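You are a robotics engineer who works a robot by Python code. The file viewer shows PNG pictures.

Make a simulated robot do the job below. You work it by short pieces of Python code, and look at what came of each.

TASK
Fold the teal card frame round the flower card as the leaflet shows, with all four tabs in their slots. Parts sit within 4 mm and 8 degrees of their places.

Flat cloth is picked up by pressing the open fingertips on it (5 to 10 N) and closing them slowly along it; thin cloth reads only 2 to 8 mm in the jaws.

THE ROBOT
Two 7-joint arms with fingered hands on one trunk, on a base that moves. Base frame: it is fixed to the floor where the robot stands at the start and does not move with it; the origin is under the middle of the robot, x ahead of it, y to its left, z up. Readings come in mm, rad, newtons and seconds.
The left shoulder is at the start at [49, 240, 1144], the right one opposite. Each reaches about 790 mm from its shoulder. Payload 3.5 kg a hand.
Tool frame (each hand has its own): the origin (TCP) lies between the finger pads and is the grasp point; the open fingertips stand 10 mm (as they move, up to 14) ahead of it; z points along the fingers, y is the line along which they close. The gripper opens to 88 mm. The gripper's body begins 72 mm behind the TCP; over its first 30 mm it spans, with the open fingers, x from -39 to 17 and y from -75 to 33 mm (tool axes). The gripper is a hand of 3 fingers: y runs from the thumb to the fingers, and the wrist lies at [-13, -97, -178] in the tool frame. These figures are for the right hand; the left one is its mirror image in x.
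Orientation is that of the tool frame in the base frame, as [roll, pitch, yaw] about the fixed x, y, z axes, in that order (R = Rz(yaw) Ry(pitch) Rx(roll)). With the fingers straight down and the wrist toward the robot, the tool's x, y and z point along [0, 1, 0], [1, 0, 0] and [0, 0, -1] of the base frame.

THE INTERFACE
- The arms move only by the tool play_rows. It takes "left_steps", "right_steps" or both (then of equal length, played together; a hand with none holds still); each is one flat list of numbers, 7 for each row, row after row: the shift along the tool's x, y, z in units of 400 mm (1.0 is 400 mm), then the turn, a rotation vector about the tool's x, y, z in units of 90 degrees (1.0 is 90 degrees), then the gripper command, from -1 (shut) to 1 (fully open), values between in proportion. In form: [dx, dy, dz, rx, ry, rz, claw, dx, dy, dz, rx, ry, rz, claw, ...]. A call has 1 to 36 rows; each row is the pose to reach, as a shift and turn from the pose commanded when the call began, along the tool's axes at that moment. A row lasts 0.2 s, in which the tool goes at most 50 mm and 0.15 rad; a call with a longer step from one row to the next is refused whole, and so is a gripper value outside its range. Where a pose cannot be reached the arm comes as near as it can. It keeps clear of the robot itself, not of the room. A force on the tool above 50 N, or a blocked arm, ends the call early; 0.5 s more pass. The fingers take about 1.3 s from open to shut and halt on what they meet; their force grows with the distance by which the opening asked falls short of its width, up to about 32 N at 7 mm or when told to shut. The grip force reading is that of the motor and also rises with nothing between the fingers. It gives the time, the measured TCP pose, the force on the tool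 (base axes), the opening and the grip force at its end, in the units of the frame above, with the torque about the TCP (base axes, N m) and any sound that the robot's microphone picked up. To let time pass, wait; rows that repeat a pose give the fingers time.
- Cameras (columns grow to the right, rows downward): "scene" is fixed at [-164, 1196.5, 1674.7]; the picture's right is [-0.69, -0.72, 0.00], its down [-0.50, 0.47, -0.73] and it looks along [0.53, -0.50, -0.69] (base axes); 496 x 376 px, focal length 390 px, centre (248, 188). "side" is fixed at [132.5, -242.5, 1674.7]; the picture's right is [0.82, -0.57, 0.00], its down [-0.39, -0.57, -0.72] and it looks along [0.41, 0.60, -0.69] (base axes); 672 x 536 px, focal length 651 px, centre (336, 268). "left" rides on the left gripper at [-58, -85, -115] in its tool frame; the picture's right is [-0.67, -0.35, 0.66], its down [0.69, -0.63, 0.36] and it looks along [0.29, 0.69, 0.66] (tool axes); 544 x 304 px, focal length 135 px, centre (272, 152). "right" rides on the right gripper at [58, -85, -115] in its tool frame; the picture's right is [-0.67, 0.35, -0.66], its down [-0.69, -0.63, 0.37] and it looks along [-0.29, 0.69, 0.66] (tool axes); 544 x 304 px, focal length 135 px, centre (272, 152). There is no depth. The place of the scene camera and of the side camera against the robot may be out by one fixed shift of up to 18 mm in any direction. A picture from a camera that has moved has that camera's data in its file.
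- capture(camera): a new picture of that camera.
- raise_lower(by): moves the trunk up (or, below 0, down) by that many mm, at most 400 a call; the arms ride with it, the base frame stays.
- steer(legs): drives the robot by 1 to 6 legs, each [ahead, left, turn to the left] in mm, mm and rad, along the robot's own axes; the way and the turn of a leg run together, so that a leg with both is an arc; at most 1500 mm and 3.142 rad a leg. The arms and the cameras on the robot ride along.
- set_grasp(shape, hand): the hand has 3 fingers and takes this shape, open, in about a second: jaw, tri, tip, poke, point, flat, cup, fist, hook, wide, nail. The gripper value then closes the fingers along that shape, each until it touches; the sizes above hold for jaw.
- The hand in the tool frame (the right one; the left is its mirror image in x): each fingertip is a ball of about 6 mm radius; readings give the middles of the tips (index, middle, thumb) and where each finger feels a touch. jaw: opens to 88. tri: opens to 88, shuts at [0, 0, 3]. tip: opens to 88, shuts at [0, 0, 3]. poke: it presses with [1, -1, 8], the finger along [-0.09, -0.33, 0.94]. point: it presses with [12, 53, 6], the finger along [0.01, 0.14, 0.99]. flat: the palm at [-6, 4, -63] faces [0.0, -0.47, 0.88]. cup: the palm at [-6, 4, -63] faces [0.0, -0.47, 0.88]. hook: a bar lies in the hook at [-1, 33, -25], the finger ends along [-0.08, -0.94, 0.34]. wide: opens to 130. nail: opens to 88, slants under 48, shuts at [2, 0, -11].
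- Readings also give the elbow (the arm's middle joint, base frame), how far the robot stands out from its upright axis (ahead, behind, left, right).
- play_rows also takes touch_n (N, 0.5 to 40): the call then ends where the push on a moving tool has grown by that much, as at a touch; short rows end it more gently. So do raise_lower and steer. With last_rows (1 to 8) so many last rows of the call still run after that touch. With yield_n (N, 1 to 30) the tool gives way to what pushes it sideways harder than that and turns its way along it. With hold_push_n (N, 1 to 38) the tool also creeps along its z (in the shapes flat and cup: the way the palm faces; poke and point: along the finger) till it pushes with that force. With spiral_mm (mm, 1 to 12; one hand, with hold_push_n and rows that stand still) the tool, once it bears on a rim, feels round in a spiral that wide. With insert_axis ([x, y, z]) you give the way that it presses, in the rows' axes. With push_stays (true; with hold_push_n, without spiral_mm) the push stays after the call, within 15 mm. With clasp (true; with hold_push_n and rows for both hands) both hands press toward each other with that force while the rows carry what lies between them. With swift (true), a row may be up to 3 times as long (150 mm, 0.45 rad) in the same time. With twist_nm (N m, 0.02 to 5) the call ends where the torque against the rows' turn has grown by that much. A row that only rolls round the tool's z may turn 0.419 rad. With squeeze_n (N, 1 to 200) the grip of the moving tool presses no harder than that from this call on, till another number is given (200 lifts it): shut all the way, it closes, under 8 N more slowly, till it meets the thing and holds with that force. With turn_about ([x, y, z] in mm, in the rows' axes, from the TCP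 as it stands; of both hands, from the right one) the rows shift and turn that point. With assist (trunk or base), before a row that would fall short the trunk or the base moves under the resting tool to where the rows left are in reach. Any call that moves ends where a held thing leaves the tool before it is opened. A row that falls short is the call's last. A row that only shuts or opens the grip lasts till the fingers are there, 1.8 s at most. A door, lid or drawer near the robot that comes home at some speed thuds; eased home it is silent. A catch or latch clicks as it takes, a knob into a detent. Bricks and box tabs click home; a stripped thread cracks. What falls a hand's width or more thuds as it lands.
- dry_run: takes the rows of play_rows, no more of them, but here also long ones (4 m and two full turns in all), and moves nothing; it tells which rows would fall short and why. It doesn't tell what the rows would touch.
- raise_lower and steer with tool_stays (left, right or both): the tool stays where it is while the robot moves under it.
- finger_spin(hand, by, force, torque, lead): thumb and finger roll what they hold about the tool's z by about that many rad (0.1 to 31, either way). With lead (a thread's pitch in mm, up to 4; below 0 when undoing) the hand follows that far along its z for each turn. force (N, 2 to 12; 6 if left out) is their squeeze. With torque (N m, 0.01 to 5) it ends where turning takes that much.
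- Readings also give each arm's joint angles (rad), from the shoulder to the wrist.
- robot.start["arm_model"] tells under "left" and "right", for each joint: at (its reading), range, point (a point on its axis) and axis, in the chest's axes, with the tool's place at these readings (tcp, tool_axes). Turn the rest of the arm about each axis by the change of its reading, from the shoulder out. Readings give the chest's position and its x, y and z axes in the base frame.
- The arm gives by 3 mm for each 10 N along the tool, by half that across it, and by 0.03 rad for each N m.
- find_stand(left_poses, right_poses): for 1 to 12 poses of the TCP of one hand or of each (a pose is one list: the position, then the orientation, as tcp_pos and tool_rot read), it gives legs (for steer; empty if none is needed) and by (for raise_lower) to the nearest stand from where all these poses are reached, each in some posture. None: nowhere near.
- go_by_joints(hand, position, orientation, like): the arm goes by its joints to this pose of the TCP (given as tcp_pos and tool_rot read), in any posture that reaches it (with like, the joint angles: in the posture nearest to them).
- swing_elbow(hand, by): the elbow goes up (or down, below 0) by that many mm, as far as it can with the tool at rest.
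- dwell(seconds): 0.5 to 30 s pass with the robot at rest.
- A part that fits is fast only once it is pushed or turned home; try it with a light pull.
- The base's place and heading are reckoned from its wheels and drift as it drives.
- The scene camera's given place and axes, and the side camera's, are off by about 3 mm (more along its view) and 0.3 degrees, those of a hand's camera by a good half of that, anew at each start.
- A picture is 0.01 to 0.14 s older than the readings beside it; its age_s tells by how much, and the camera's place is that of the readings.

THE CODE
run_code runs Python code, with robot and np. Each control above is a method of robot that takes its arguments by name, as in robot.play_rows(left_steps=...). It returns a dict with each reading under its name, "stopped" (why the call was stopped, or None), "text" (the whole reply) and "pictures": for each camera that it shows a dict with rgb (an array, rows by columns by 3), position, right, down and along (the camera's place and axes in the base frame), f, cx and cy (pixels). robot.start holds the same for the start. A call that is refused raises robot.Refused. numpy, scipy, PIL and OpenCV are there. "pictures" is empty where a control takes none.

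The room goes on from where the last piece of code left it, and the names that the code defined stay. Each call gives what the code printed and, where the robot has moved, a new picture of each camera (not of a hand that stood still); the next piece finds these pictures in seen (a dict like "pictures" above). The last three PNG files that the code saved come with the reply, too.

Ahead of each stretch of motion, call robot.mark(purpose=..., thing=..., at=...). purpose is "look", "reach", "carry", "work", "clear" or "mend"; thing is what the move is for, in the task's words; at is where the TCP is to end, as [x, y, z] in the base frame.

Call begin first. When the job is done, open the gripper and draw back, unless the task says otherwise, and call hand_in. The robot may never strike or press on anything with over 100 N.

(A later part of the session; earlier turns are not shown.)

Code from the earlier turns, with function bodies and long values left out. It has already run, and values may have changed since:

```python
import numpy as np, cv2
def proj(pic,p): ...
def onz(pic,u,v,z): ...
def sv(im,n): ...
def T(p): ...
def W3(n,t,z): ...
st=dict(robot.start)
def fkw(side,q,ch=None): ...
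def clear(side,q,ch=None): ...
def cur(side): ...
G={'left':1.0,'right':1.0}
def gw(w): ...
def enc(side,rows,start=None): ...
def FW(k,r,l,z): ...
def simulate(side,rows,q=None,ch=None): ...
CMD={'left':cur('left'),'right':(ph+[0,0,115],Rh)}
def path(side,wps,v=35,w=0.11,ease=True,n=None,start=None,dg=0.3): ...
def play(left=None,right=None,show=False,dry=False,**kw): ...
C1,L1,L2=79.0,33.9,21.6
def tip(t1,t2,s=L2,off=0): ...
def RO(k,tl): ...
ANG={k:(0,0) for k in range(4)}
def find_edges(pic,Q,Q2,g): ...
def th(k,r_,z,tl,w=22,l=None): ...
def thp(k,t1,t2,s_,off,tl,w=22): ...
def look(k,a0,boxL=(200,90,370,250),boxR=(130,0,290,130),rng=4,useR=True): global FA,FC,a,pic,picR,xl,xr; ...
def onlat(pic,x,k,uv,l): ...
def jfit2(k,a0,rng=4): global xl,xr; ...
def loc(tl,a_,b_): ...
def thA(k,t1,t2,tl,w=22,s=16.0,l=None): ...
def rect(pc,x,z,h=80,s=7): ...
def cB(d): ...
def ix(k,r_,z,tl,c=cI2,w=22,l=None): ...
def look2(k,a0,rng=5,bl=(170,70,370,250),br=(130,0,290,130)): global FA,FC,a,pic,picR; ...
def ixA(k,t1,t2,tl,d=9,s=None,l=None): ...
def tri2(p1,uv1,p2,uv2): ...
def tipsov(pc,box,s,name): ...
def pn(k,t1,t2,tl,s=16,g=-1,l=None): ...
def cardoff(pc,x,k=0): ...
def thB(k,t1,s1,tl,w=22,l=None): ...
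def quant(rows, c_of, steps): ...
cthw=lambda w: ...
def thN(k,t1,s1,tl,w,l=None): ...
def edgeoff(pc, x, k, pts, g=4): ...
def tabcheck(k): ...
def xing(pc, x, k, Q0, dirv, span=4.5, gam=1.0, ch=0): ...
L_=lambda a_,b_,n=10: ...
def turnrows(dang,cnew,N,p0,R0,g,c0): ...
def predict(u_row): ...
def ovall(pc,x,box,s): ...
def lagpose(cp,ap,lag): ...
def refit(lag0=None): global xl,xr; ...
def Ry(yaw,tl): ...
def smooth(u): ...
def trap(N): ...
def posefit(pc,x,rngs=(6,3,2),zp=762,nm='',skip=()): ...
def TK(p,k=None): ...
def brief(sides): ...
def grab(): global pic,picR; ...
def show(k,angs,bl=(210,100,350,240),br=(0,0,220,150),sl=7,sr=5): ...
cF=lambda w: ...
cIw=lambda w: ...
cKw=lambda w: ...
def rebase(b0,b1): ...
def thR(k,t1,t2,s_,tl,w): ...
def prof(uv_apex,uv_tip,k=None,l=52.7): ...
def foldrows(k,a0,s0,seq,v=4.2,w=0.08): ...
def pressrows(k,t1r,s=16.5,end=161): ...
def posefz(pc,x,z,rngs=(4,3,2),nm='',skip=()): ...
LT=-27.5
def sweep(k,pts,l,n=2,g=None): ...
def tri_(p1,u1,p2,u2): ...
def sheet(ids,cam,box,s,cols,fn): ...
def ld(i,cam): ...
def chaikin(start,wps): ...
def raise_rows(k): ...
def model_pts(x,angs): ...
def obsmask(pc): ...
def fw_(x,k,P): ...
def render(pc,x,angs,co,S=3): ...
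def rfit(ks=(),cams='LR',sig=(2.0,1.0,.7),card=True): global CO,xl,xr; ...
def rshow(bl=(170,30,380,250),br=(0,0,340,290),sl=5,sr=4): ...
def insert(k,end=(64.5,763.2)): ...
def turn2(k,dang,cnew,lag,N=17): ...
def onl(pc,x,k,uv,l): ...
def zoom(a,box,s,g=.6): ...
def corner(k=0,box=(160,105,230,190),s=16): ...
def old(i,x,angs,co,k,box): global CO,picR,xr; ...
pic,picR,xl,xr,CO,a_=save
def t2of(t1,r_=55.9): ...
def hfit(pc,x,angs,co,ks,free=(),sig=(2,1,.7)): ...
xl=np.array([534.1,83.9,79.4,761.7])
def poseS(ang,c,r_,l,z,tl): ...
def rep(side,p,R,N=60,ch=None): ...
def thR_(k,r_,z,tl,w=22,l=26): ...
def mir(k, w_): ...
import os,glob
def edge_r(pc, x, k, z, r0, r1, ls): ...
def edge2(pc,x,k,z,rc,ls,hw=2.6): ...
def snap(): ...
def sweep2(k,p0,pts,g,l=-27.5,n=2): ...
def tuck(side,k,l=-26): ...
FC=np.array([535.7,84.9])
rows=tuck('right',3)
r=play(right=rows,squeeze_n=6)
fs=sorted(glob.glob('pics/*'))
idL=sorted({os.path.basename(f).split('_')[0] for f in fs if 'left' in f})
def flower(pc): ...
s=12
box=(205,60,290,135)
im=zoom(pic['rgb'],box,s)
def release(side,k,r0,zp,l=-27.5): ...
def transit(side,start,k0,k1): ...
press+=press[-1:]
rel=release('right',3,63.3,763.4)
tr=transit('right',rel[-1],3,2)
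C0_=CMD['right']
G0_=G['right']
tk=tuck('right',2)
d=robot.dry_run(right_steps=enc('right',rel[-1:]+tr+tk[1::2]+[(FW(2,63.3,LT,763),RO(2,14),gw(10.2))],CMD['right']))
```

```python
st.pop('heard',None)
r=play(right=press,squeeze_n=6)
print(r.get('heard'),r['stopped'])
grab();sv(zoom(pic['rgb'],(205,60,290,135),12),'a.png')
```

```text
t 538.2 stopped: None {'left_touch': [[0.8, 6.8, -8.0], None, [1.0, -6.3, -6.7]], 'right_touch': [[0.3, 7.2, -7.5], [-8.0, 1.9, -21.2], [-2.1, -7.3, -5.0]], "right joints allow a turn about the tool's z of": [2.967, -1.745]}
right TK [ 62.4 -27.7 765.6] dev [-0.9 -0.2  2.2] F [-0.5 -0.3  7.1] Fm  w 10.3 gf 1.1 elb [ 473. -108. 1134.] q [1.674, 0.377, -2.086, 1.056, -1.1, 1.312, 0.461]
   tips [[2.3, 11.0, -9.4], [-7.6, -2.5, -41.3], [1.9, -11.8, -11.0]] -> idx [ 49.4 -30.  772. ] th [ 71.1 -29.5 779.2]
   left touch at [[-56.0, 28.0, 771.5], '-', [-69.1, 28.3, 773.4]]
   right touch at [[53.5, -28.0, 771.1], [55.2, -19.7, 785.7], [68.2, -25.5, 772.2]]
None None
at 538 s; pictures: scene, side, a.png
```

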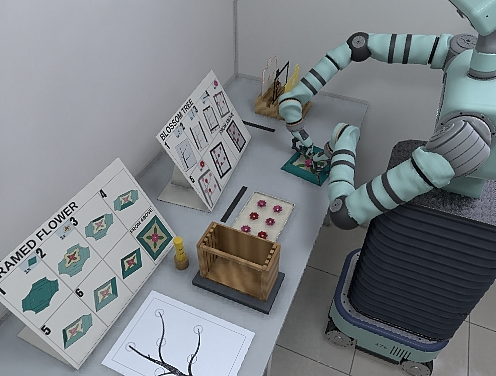

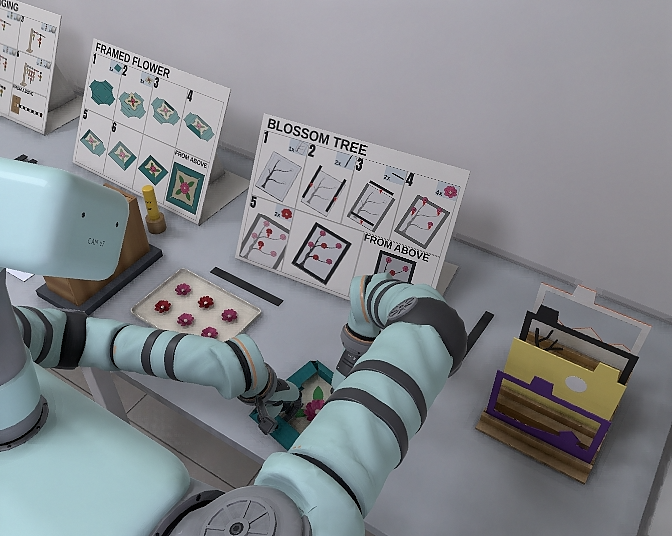

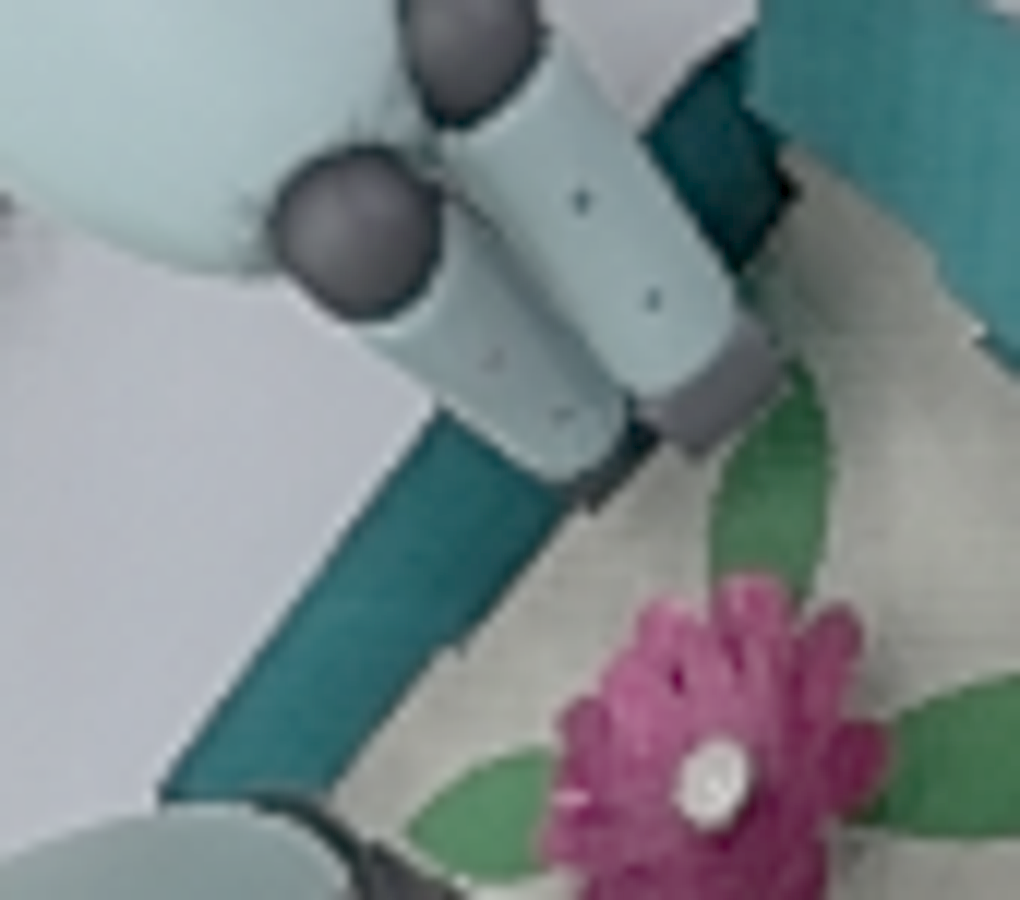

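```python
rows=[(FW(3,63.2,LT,762.0),RO(3,14),gw(10.2))]*3+rel+tr+tr[-1:];print(len(rows))
robot.mark(purpose='mend',thing='right flap of the teal card frame, whose tab sprang out',at=tr[-1][0].round(1).tolist())
st.pop('heard',None);K=2
r=play(right=rows,squeeze_n=6)
print(r.get('heard'),r['stopped'])
grab();rfit([0,2,3]);rshow()
```

```text
25
t 543.6 stopped: None {'left_touch': [[-0.3, 7.4, -7.3], None, [1.2, -7.5, -6.6]], "right joints allow a turn about the tool's z of": [1.396, -2.967]}
right TK [ 65.8 -26.8 773.3] dev [ 1.8  0.7 -0.3] F [0.  0.1 0. ] Fm  w 26.0 gf 0.0 elb [ 460. -191. 1212.] q [1.845, 0.705, -2.395, 1.913, -0.546, -0.113, 2.169]
   tips [[0.6, 18.7, -9.3], [-7.4, -3.1, -38.7], [1.2, -19.3, -12.3]] -> idx [ 46.4 -27.5 780.9] th [ 83.9 -28.  787.3]
   left touch at [[-26.8, -55.5, 770.7], '-', [-28.4, -70.1, 773.6]]
None None
L [535.83  85.48  79.5  761.02] R [534.7   83.86  79.59 760.59] card [ 2.43 -7.24 -0.15] {0: (110.6, 119.9), 2: (107.2, 124.2), 3: (135.7, 140.3)} rms 0.055
at 544 s; pictures: scene, right, side, a.png, b.png
```

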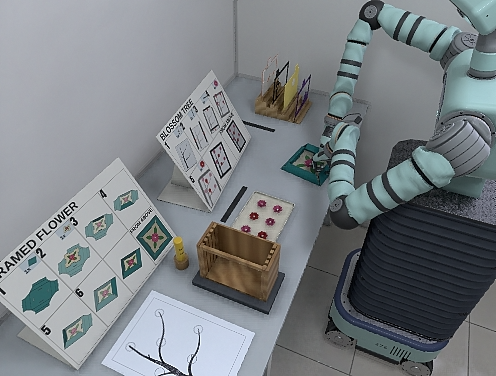

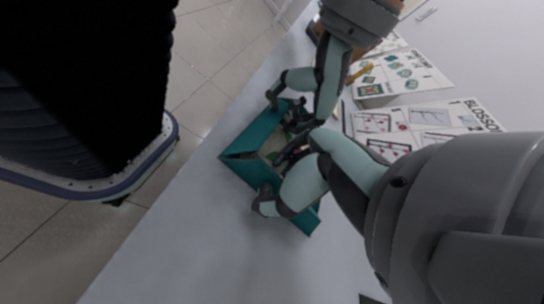

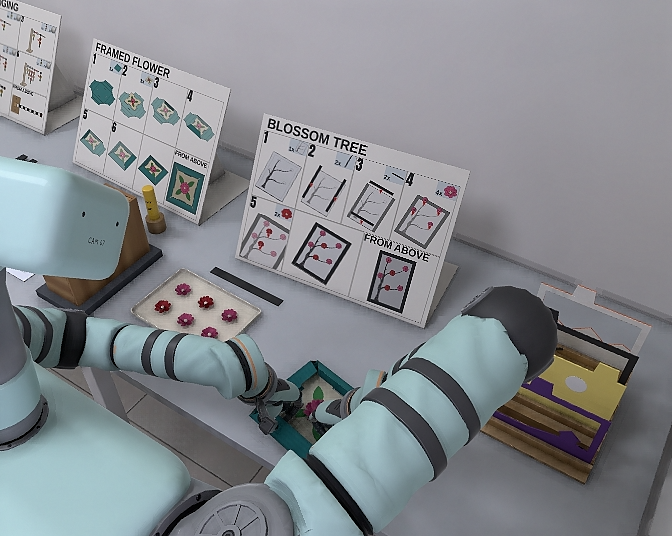

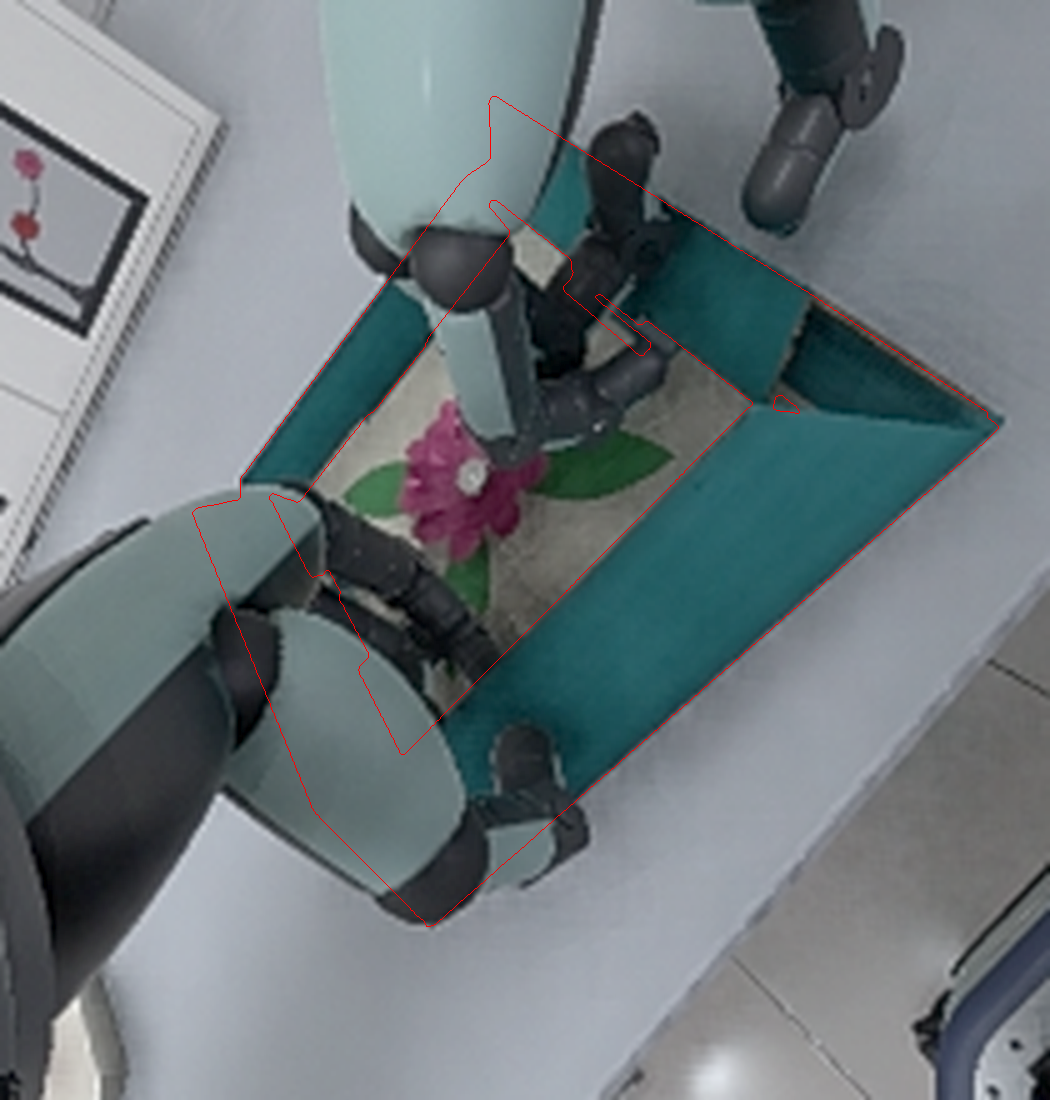

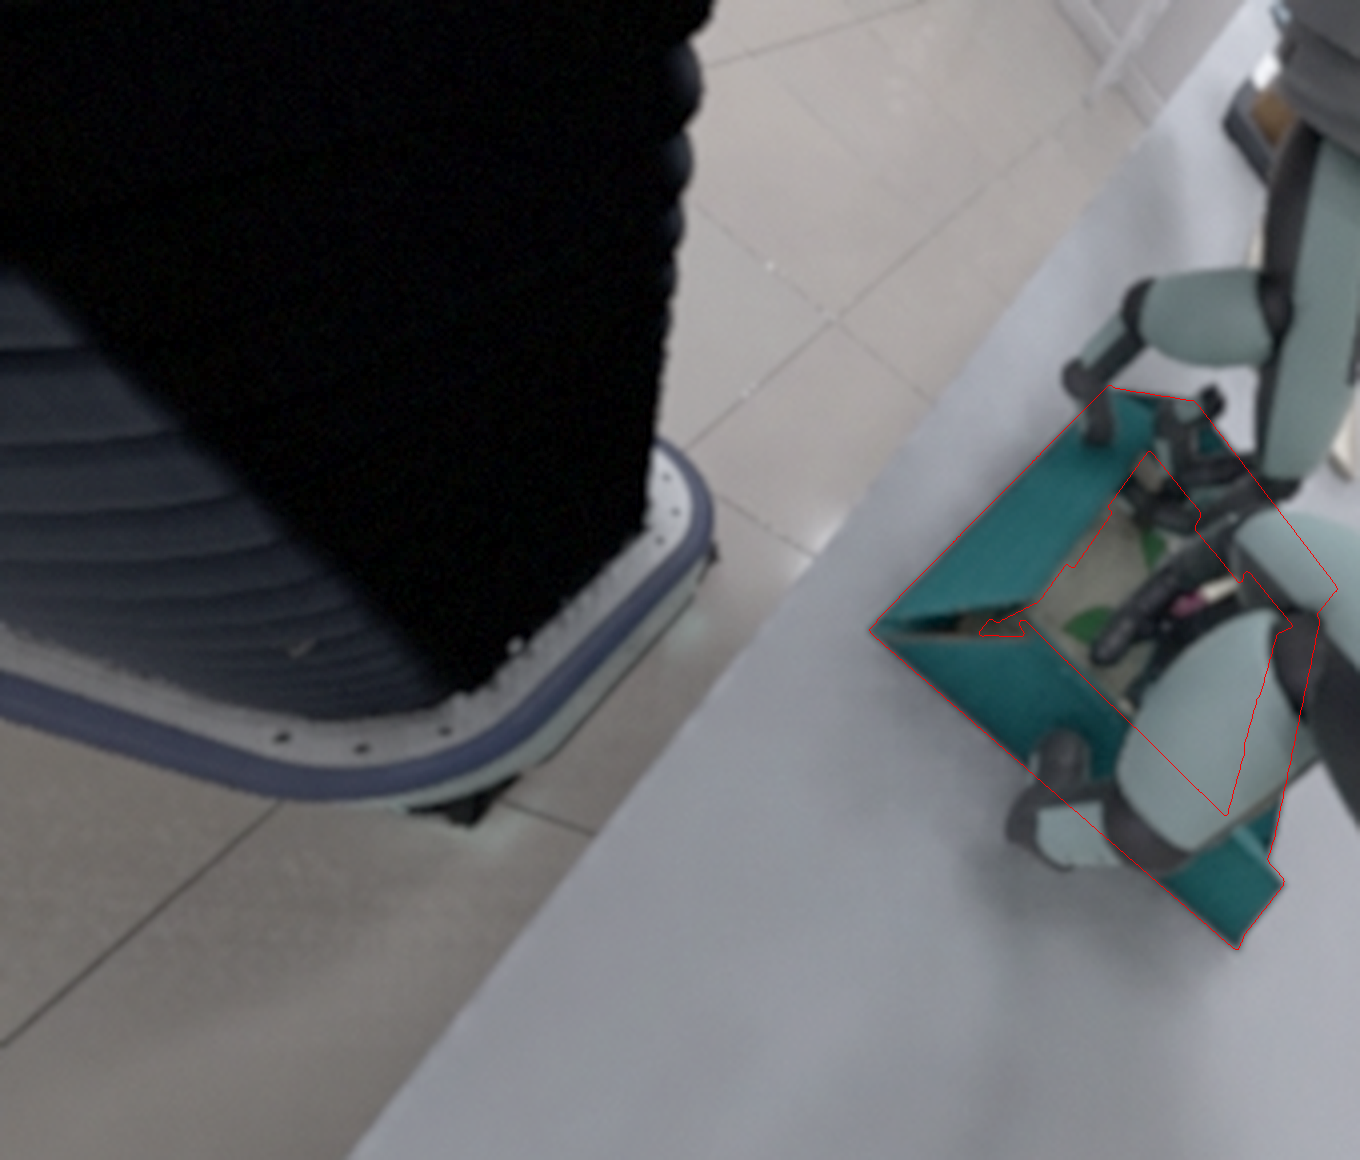

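```python
CO=np.array([0.5,-1.2,-1.0]);ANG[0]=(107,120)
FC=np.array([535.5,84.7]);FA=79.55;K=2
rows=tuck('right',2)
robot.mark(purpose='mend',thing='right tab of the teal card frame into its slot',at=FW(2,63.3,LT,762.5).round(1).tolist())
st.pop('heard',None)
r=play(right=rows,squeeze_n=6)
print(r.get('heard'),r['stopped'])
if r.get('heard')=='click' and r['stopped'] is None:
    press=sweep2(2,CMD['right'][0],[(63.3,762.4)],gw(10.2),n=3);press+=press[-1:]
    r=play(right=press,squeeze_n=6);print(r.get('heard'),r['stopped'])
grab();ANG[2]=(132,135);rfit([2],card=False);sv(zoom(pic['rgb'],(200,40,380,190),6),'a.png');sv(zoom(picR['rgb'],(190,70,340,220),7),'b.png')
```

```text
t 547.1 stopped: None {'left_touch': [[0.9, 6.9, -6.8], None, [1.5, -6.7, -6.4]], 'right_touch': [[-0.5, 6.0, -5.8], None, [-2.1, -6.8, -5.0]], "right joints allow a turn about the tool's z of": [0.0, -2.793]}
right TK [ 64.7 -26.7 766.3] dev [1.5 0.8 0. ] F [-1.4 -1.2  2.6] Fm  w 9.9 gf 0.9 elb [ 468. -127. 1233.] q [1.97, 0.497, -2.52, 1.871, -0.405, -0.098, 2.234]
   tips [[2.1, 10.2, -10.0], [-7.1, -4.4, -40.7], [2.0, -11.3, -11.6]] -> idx [ 52.3 -28.8 773.5] th [ 72.8 -28.8 780.3]
   left touch at [[-27.9, -56.0, 770.3], '-', [-28.5, -69.3, 773.2]]
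   right touch at [[57.4, -26.2, 770.4], '-', [70.0, -24.6, 772.8]]
None None
L [535.65  84.89  79.49 761.05] R [536.54  83.79  79.59 758.92] card [ 0.5 -1.2 -1. ] {2: (147.4, 133.0)} rms 0.077
at 547 s; pictures: scene, right, side, a.png, b.png
```

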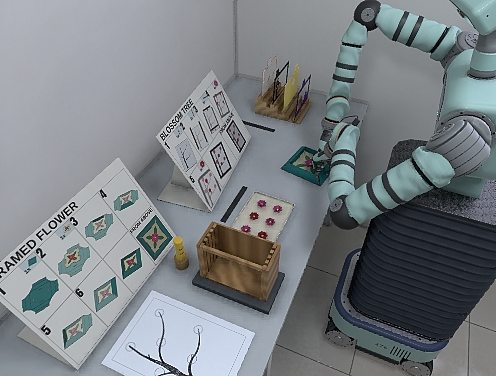

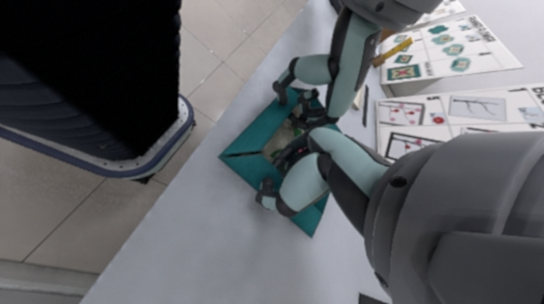

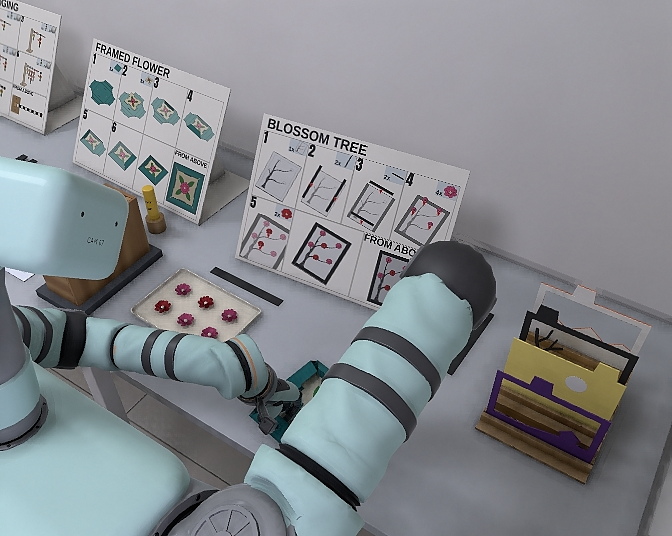

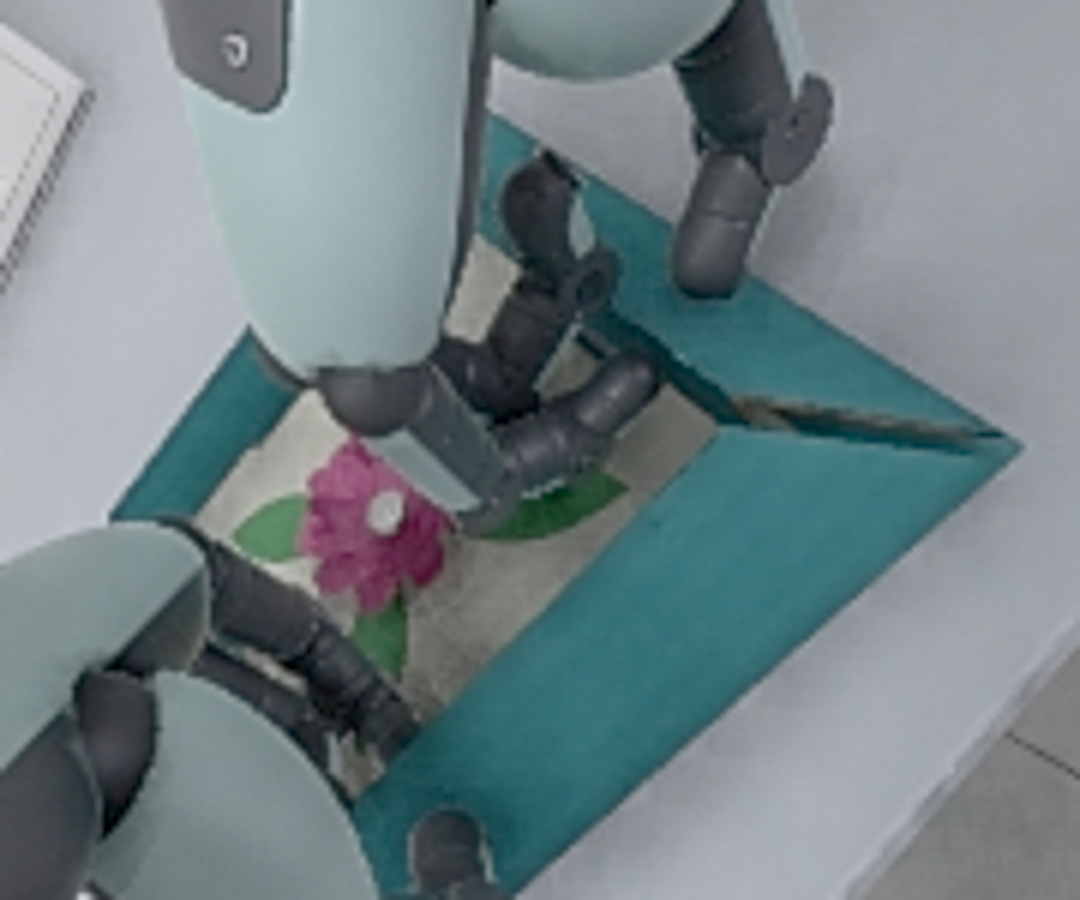

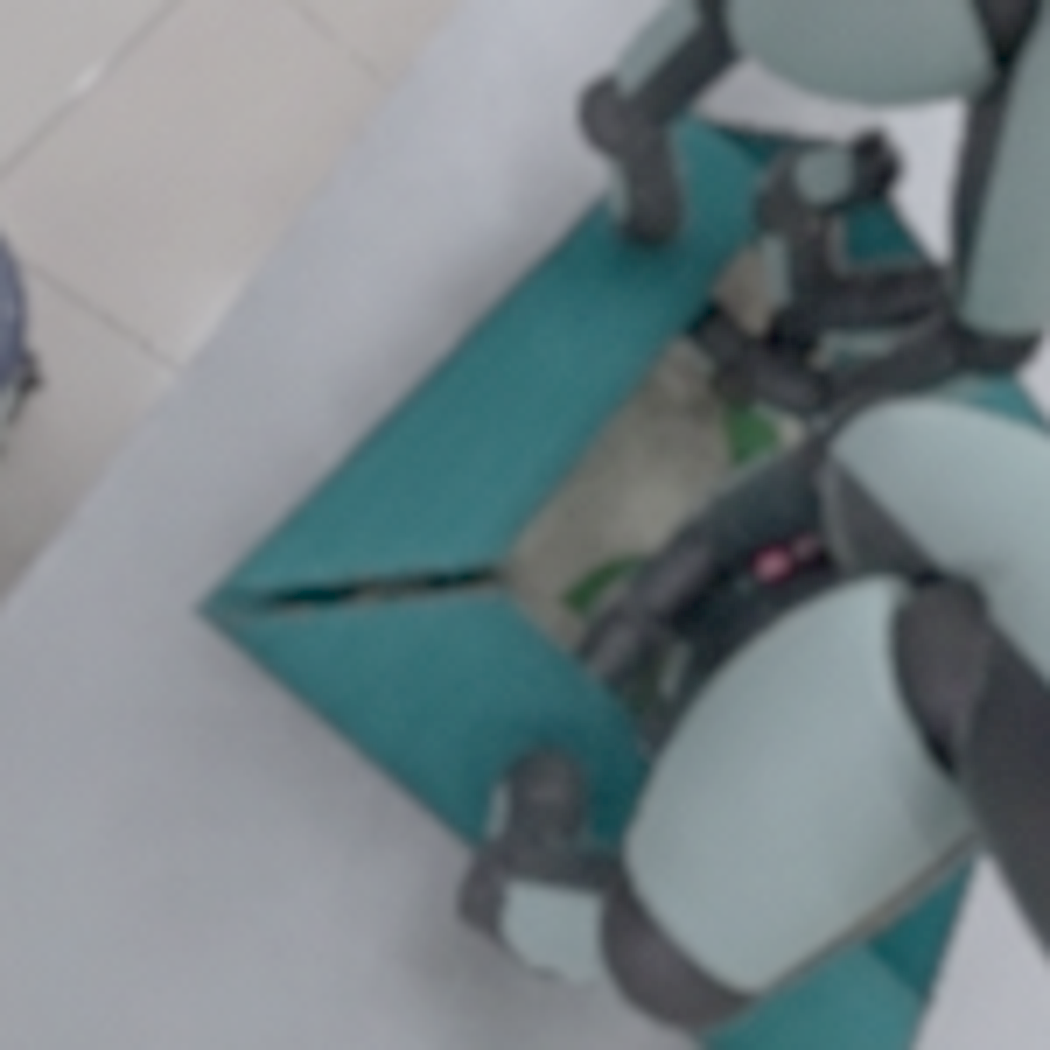

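```python
rows=sweep2(2,CMD['right'][0],[(61.8,765.0),(62.0,762.6)],gw(10.2),n=2);rows+=rows[-1:]
st.pop('heard',None)
r=play(right=rows,squeeze_n=6)
print(r.get('heard'),r['stopped'])
grab();ANG[2]=(135,137);rfit([],card=False);sv(zoom(pic['rgb'],(200,40,380,190),6),'a.png');sv(zoom(picR['rgb'],(190,70,340,220),7),'b.png')
```

```text
t 548.2 stopped: None {'left_touch': [[1.1, 6.8, -6.7], None, [0.0, -6.4, -6.3]], 'right_touch': [[-0.3, 6.2, -6.6], [-7.4, 0.5, -21.1], [-1.4, -9.3, -5.0]], "right joints allow a turn about the tool's z of": [0.0, -2.793], 'heard': 'click'}
right TK [ 63.2 -26.3 764.4] dev [1.2 1.2 1.8] F [ 0.1  0.2 10.5] Fm  w 10.4 gf 0.4 elb [ 470. -124. 1232.] q [1.965, 0.49, -2.52, 1.864, -0.4, -0.099, 2.232]
   tips [[2.5, 10.2, -11.0], [-7.1, -4.4, -40.7], [1.3, -13.1, -11.0]] -> idx [ 50.6 -28.9 772.5] th [ 73.2 -27.8 778.3]
   left touch at [[-28.1, -56.2, 770.3], '-', [-27.0, -69.2, 773.1]]
   right touch at [[55.6, -26.1, 769.3], [57.5, -19.1, 784.8], [71.0, -25.0, 771.5]]
click None
L [535.59  85.16  79.55 761.1 ] R [535.37  83.91  79.54 759.27] card [ 0.5 -1.2 -1. ] {} rms 0.081
at 548 s; pictures: scene, side, a.png, b.png
```

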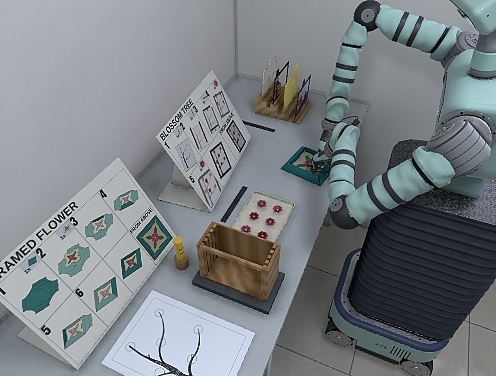

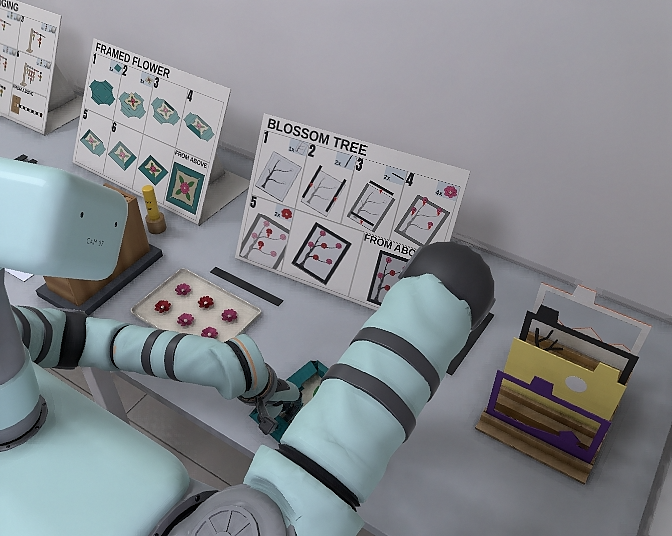

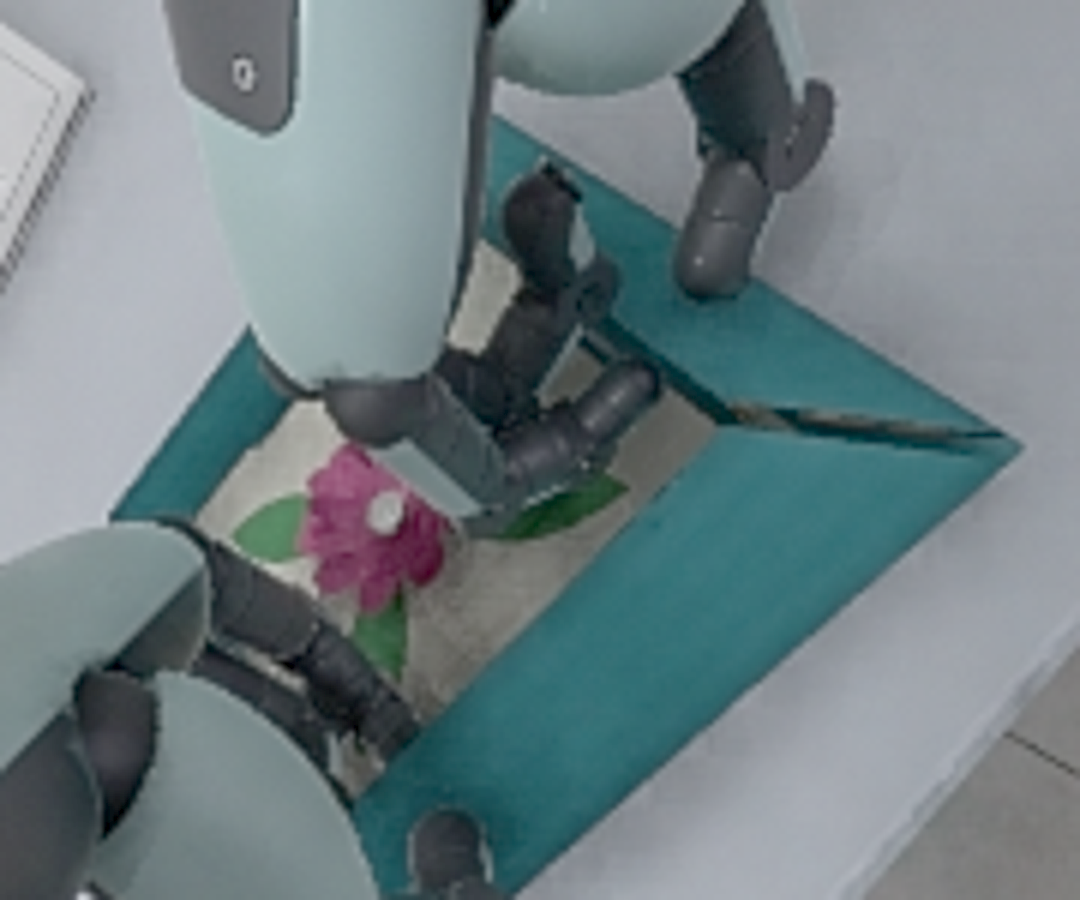

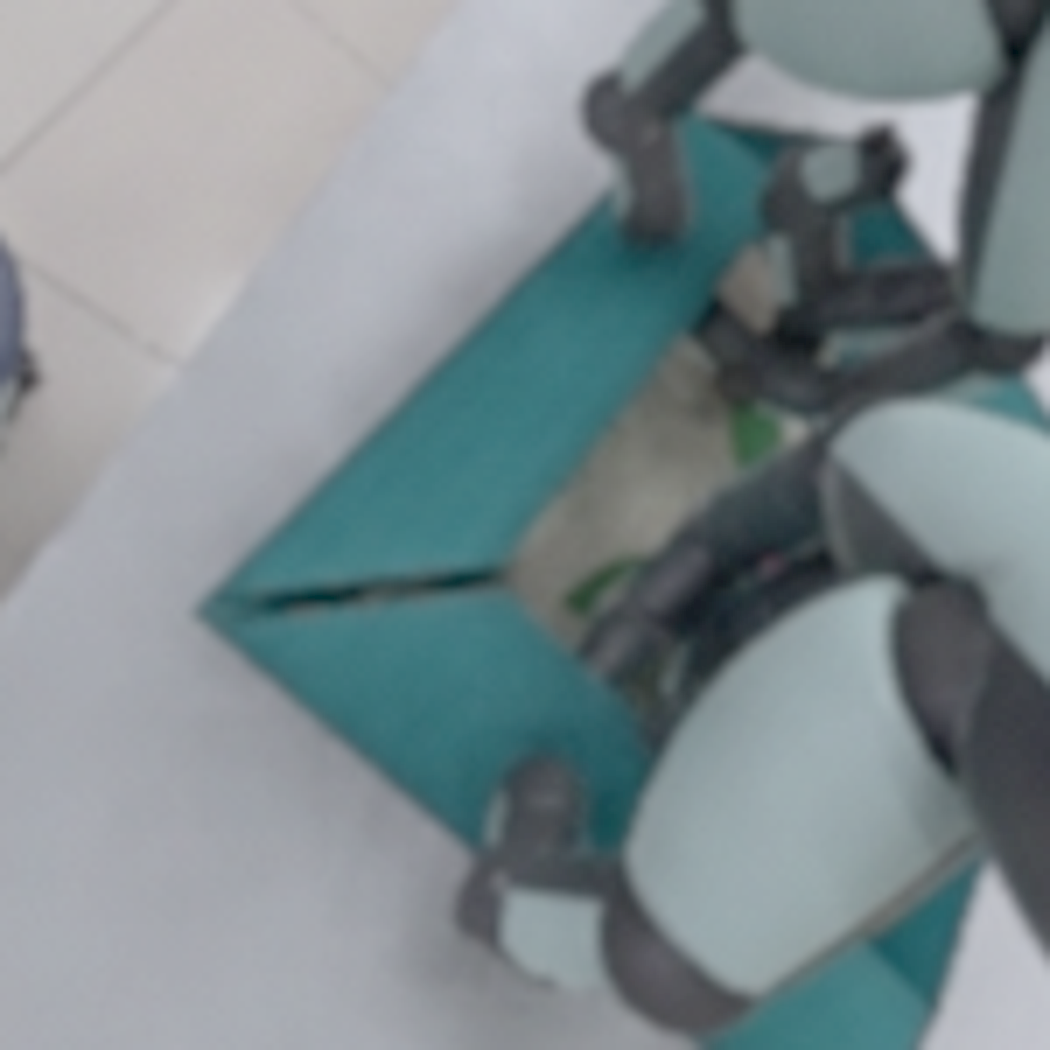

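```python
FC=np.array([535.3,84.8]);FA=79.55;K=0
pL=TK(CMD['left'][0],1);print(pL,TK(cur('left')[0],1))
Rl=CMD['left'][1];p0=CMD['left'][0]
relL=[(p0-[0,0,1.4],Rl,G['left'])]*2+[(p0-[0,0,.6],Rl,gw(15)),(p0+[0,0,1.2],Rl,gw(18)),(p0+[0,0,5.],Rl,gw(22)),(p0+[0,0,12.],Rl,gw(22)),(p0+[0,0,22.],Rl,gw(22))]
trL=transit('left',relL[-1],1,0)
for (p,R,g),(q,e) in zip(relL+trL,simulate('left',relL+trL)):
    pp,RR,J,A=fkw('left',q);w_=(g+1)*44
    print(TK(p,1).round(),round(w_),'idx',TK(p+R@np.array([-1.5,(w_+12.3)/2,-11.]),1).round(),'th',TK(p+R@np.array([-1.5,-(w_+12.3)/2,-11.]),1).round(),q.round(2),round(e,1),T(J[3]).round(),clear('left',q))
C0_=CMD['left'];G0_=G['left'];CMD['left']=trL[-1][:2];G['left']=trL[-1][2];tk=tuck('left',0);CMD['left']=C0_;G['left']=G0_
d=robot.dry_run(left_steps=enc('left',relL[-1:]+trL+tk[1::2]+[(FW(0,63.3,LT,762),RO(0,14),gw(10.2))],CMD['left']));print(d['text'])
```

```text
[ 64.72 -26.83 762.8 ] [ 64.24 -26.95 765.4 ]
[ 65. -27. 761.] 10 idx [ 51. -25. 769.] th [ 73. -25. 775.] [ 0.76  0.38 -1.05  1.89  1.   -1.95  1.75] 0.0 [347. 418. 922.] [430, 338, 296, 326]
[ 65. -27. 761.] 10 idx [ 51. -25. 769.] th [ 73. -25. 775.] [ 0.76  0.38 -1.05  1.89  1.   -1.95  1.75] 0.0 [347. 418. 922.] [430, 338, 296, 326]
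[ 65. -27. 762.] 15 idx [ 49. -25. 770.] th [ 75. -25. 776.] [ 0.76  0.38 -1.05  1.89  1.   -1.96  1.76] 0.0 [347. 418. 922.] [430, 338, 296, 326]
[ 65. -27. 764.] 18 idx [ 47. -25. 771.] th [ 77. -25. 778.] [ 0.76  0.38 -1.05  1.89  1.01 -1.96  1.76] 0.0 [347. 418. 922.] [430, 339, 297, 326]
[ 65. -27. 768.] 22 idx [ 45. -25. 774.] th [ 79. -25. 783.] [ 0.76  0.38 -1.04  1.9   1.02 -1.98  1.77] 0.0 [348. 418. 923.] [429, 339, 297, 326]
[ 65. -27. 775.] 22 idx [ 45. -25. 781.] th [ 79. -25. 790.] [ 0.77  0.38 -1.03  1.92  1.05 -2.01  1.78] 0.0 [350. 417. 924.] [428, 341, 297, 326]
[ 65. -27. 785.] 22 idx [ 45. -25. 791.] th [ 79. -25. 800.] [ 0.78  0.38 -1.02  1.94  1.08 -2.05  1.8 ] 0.0 [352. 416. 926.] [426, 343, 297, 327]
[ 65. -27. 789.] 22 idx [ 45. -25. 796.] th [ 79. -25. 804.] [ 0.78  0.38 -1.01  1.95  1.1  -2.07  1.81] 0.0 [354. 416. 927.] [425, 344, 297, 327]
[ 64. -27. 799.] 22 idx [ 45. -26. 805.] th [ 78. -26. 813.] [ 0.79  0.38 -1.    1.96  1.13 -2.1   1.82] 0.0 [357. 416. 930.] [423, 347, 297, 329]
[ 59. -33. 805.] 22 idx [ 40. -29. 812.] th [ 73. -34. 820.] [ 0.81  0.43 -0.99  1.98  1.13 -2.01  1.67] 0.0 [361. 428. 938.] [422, 353, 298, 339]
[ 53. -40. 808.] 22 idx [ 35. -34. 815.] th [ 67. -42. 822.] [ 0.82  0.48 -0.98  1.99  1.13 -1.89  1.48] 0.0 [364. 441. 945.] [423, 359, 298, 349]
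[ 47. -46. 809.] 22 idx [ 30. -38. 816.] th [ 61. -51. 823.] [ 0.82  0.52 -0.97  1.98  1.13 -1.77  1.29] 0.0 [365. 453. 951.] [424, 364, 292, 359]
[ 40. -52. 809.] 26 idx [ 22. -40. 816.] th [ 55. -59. 823.] [ 0.83  0.55 -0.96  1.96  1.15 -1.66  1.1 ] 0.0 [366. 461. 957.] [426, 366, 284, 367]
[ 33. -57. 809.] 26 idx [ 17. -43. 817.] th [ 48. -66. 823.] [ 0.84  0.58 -0.95  1.93  1.19 -1.57  0.9 ] 0.0 [368. 468. 963.] [427, 361, 277, 375]
[ 26. -60. 809.] 26 idx [ 12. -45. 817.] th [ 39. -71. 823.] [ 0.86  0.6  -0.94  1.89  1.25 -1.49  0.71] 0.0 [370. 472. 969.] [427, 350, 269, 381]
[ 19. -63. 809.] 26 idx [  7. -46. 818.] th [ 31. -76. 823.] [ 0.88  0.61 -0.93  1.85  1.32 -1.43  0.51] 0.0 [374. 474. 974.] [426, 336, 261, 384]
[ 10. -65. 809.] 26 idx [  1. -47. 818.] th [ 21. -79. 822.] [ 0.9   0.61 -0.93  1.78  1.41 -1.39  0.31] 0.0 [379. 472. 979.] [424, 320, 252, 373]
[  2. -65. 809.] 26 idx [ -5. -46. 818.] th [ 10. -81. 822.] [ 0.93  0.6  -0.92  1.71  1.51 -1.37  0.12] 0.0 [385. 468. 984.] [420, 303, 243, 359]
[ -7. -65. 808.] 26 idx [-12. -45. 817.] th [ -1. -82. 821.] [ 0.95  0.58 -0.92  1.63  1.61 -1.38 -0.07] 0.0 [392. 460. 988.] [416, 285, 234, 344]
[-16. -64. 806.] 26 idx [-18. -44. 815.] th [-12. -82. 819.] [ 0.98  0.55 -0.92  1.53  1.72 -1.41 -0.26] 0.0 [399. 449. 991.] [412, 267, 224, 328]
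[-25. -64. 800.] 26 idx [-24. -44. 809.] th [-22. -82. 813.] [ 1.01  0.51 -0.91  1.43  1.8  -1.45 -0.43] 0.0 [404. 436. 992.] [408, 248, 213, 309]
[-28. -64. 788.] 26 idx [-26. -44. 797.] th [-26. -82. 800.] [ 1.    0.48 -0.91  1.37  1.81 -1.45 -0.52] 0.0 [404. 429. 987.] [406, 238, 204, 297]
[-28. -64. 778.] 26 idx [-26. -44. 788.] th [-26. -82. 791.] [ 0.99  0.47 -0.91  1.34  1.8  -1.44 -0.54] 0.0 [402. 426. 983.] [406, 236, 200, 293]
[-28. -64. 774.] 26 idx [-26. -44. 783.] th [-26. -82. 786.] [ 0.98  0.46 -0.91  1.33  1.79 -1.43 -0.55] 0.0 [401. 425. 981.] [406, 235, 198, 291]
every row is in reach
left fingertips at the last pose, as now bent (base frame): [[474.0, 341.0, 771.0], [483.0, 346.0, 811.0], [469.0, 362.0, 777.0]]
at 548 s; pictures: scene, side
```

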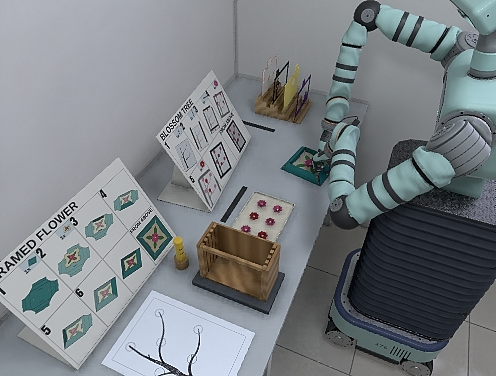

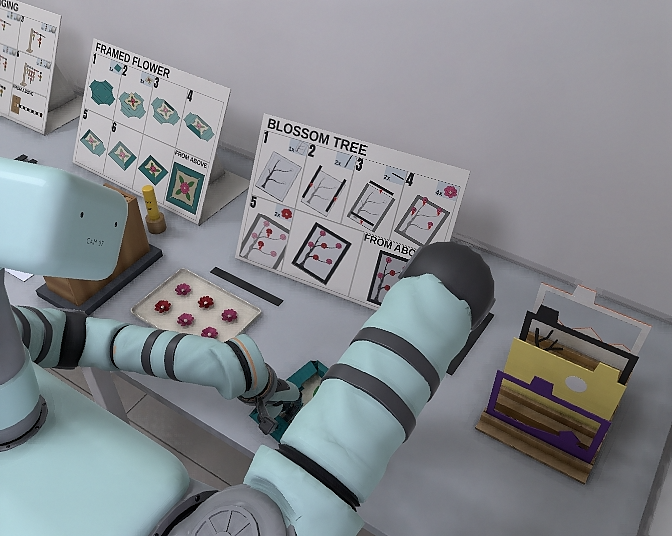

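```python
rows=relL[:3]+[(p0-[0,0,.2],Rl,gw(18))]+relL[3:]+trL+trL[-1:];print(len(rows))
robot.mark(purpose='mend',thing='left flap of the teal card frame, whose tab sprang out',at=trL[-1][0].round(1).tolist())
st.pop('heard',None)
r=play(left=rows,squeeze_n=6)
print(r.get('heard'),r['stopped'])
grab();rfit([0],card=False);rshow()
```

```text
26
t 553.7 stopped: None {'right_touch': [[0.4, 5.7, -7.1], [-7.0, 1.3, -21.6], [-1.6, -9.1, -3.7]], "left joints allow a turn about the tool's z of": [1.222, -2.443]}
left TK [ 62.9 -28.2 774.1] dev [-1.1 -0.7  0.5] F [1.5 0.3 0.4] Fm  w 26.1 gf 0.0 elb [398. 428. 982.] q [0.981, 0.459, -0.901, 1.347, 1.784, -1.445, -0.534]
   tips [[-2.2, 19.1, -10.8], [8.2, -2.5, -39.9], [-2.9, -19.9, -11.9]] -> idx [ 43.  -26.  783.2] th [ 81.8 -25.2 787.6]
   right touch at [[-55.7, 26.4, 769.4], [-56.4, 19.1, 784.6], [-70.9, 24.4, 769.7]]
None None
L [534.77  81.81  79.39 761.87] R [535.65  83.85  79.29 759.46] card [ 0.5 -1.2 -1. ] {0: (108.9, 116.8)} rms 0.079
at 554 s; pictures: scene, left, side, a.png, b.png
```

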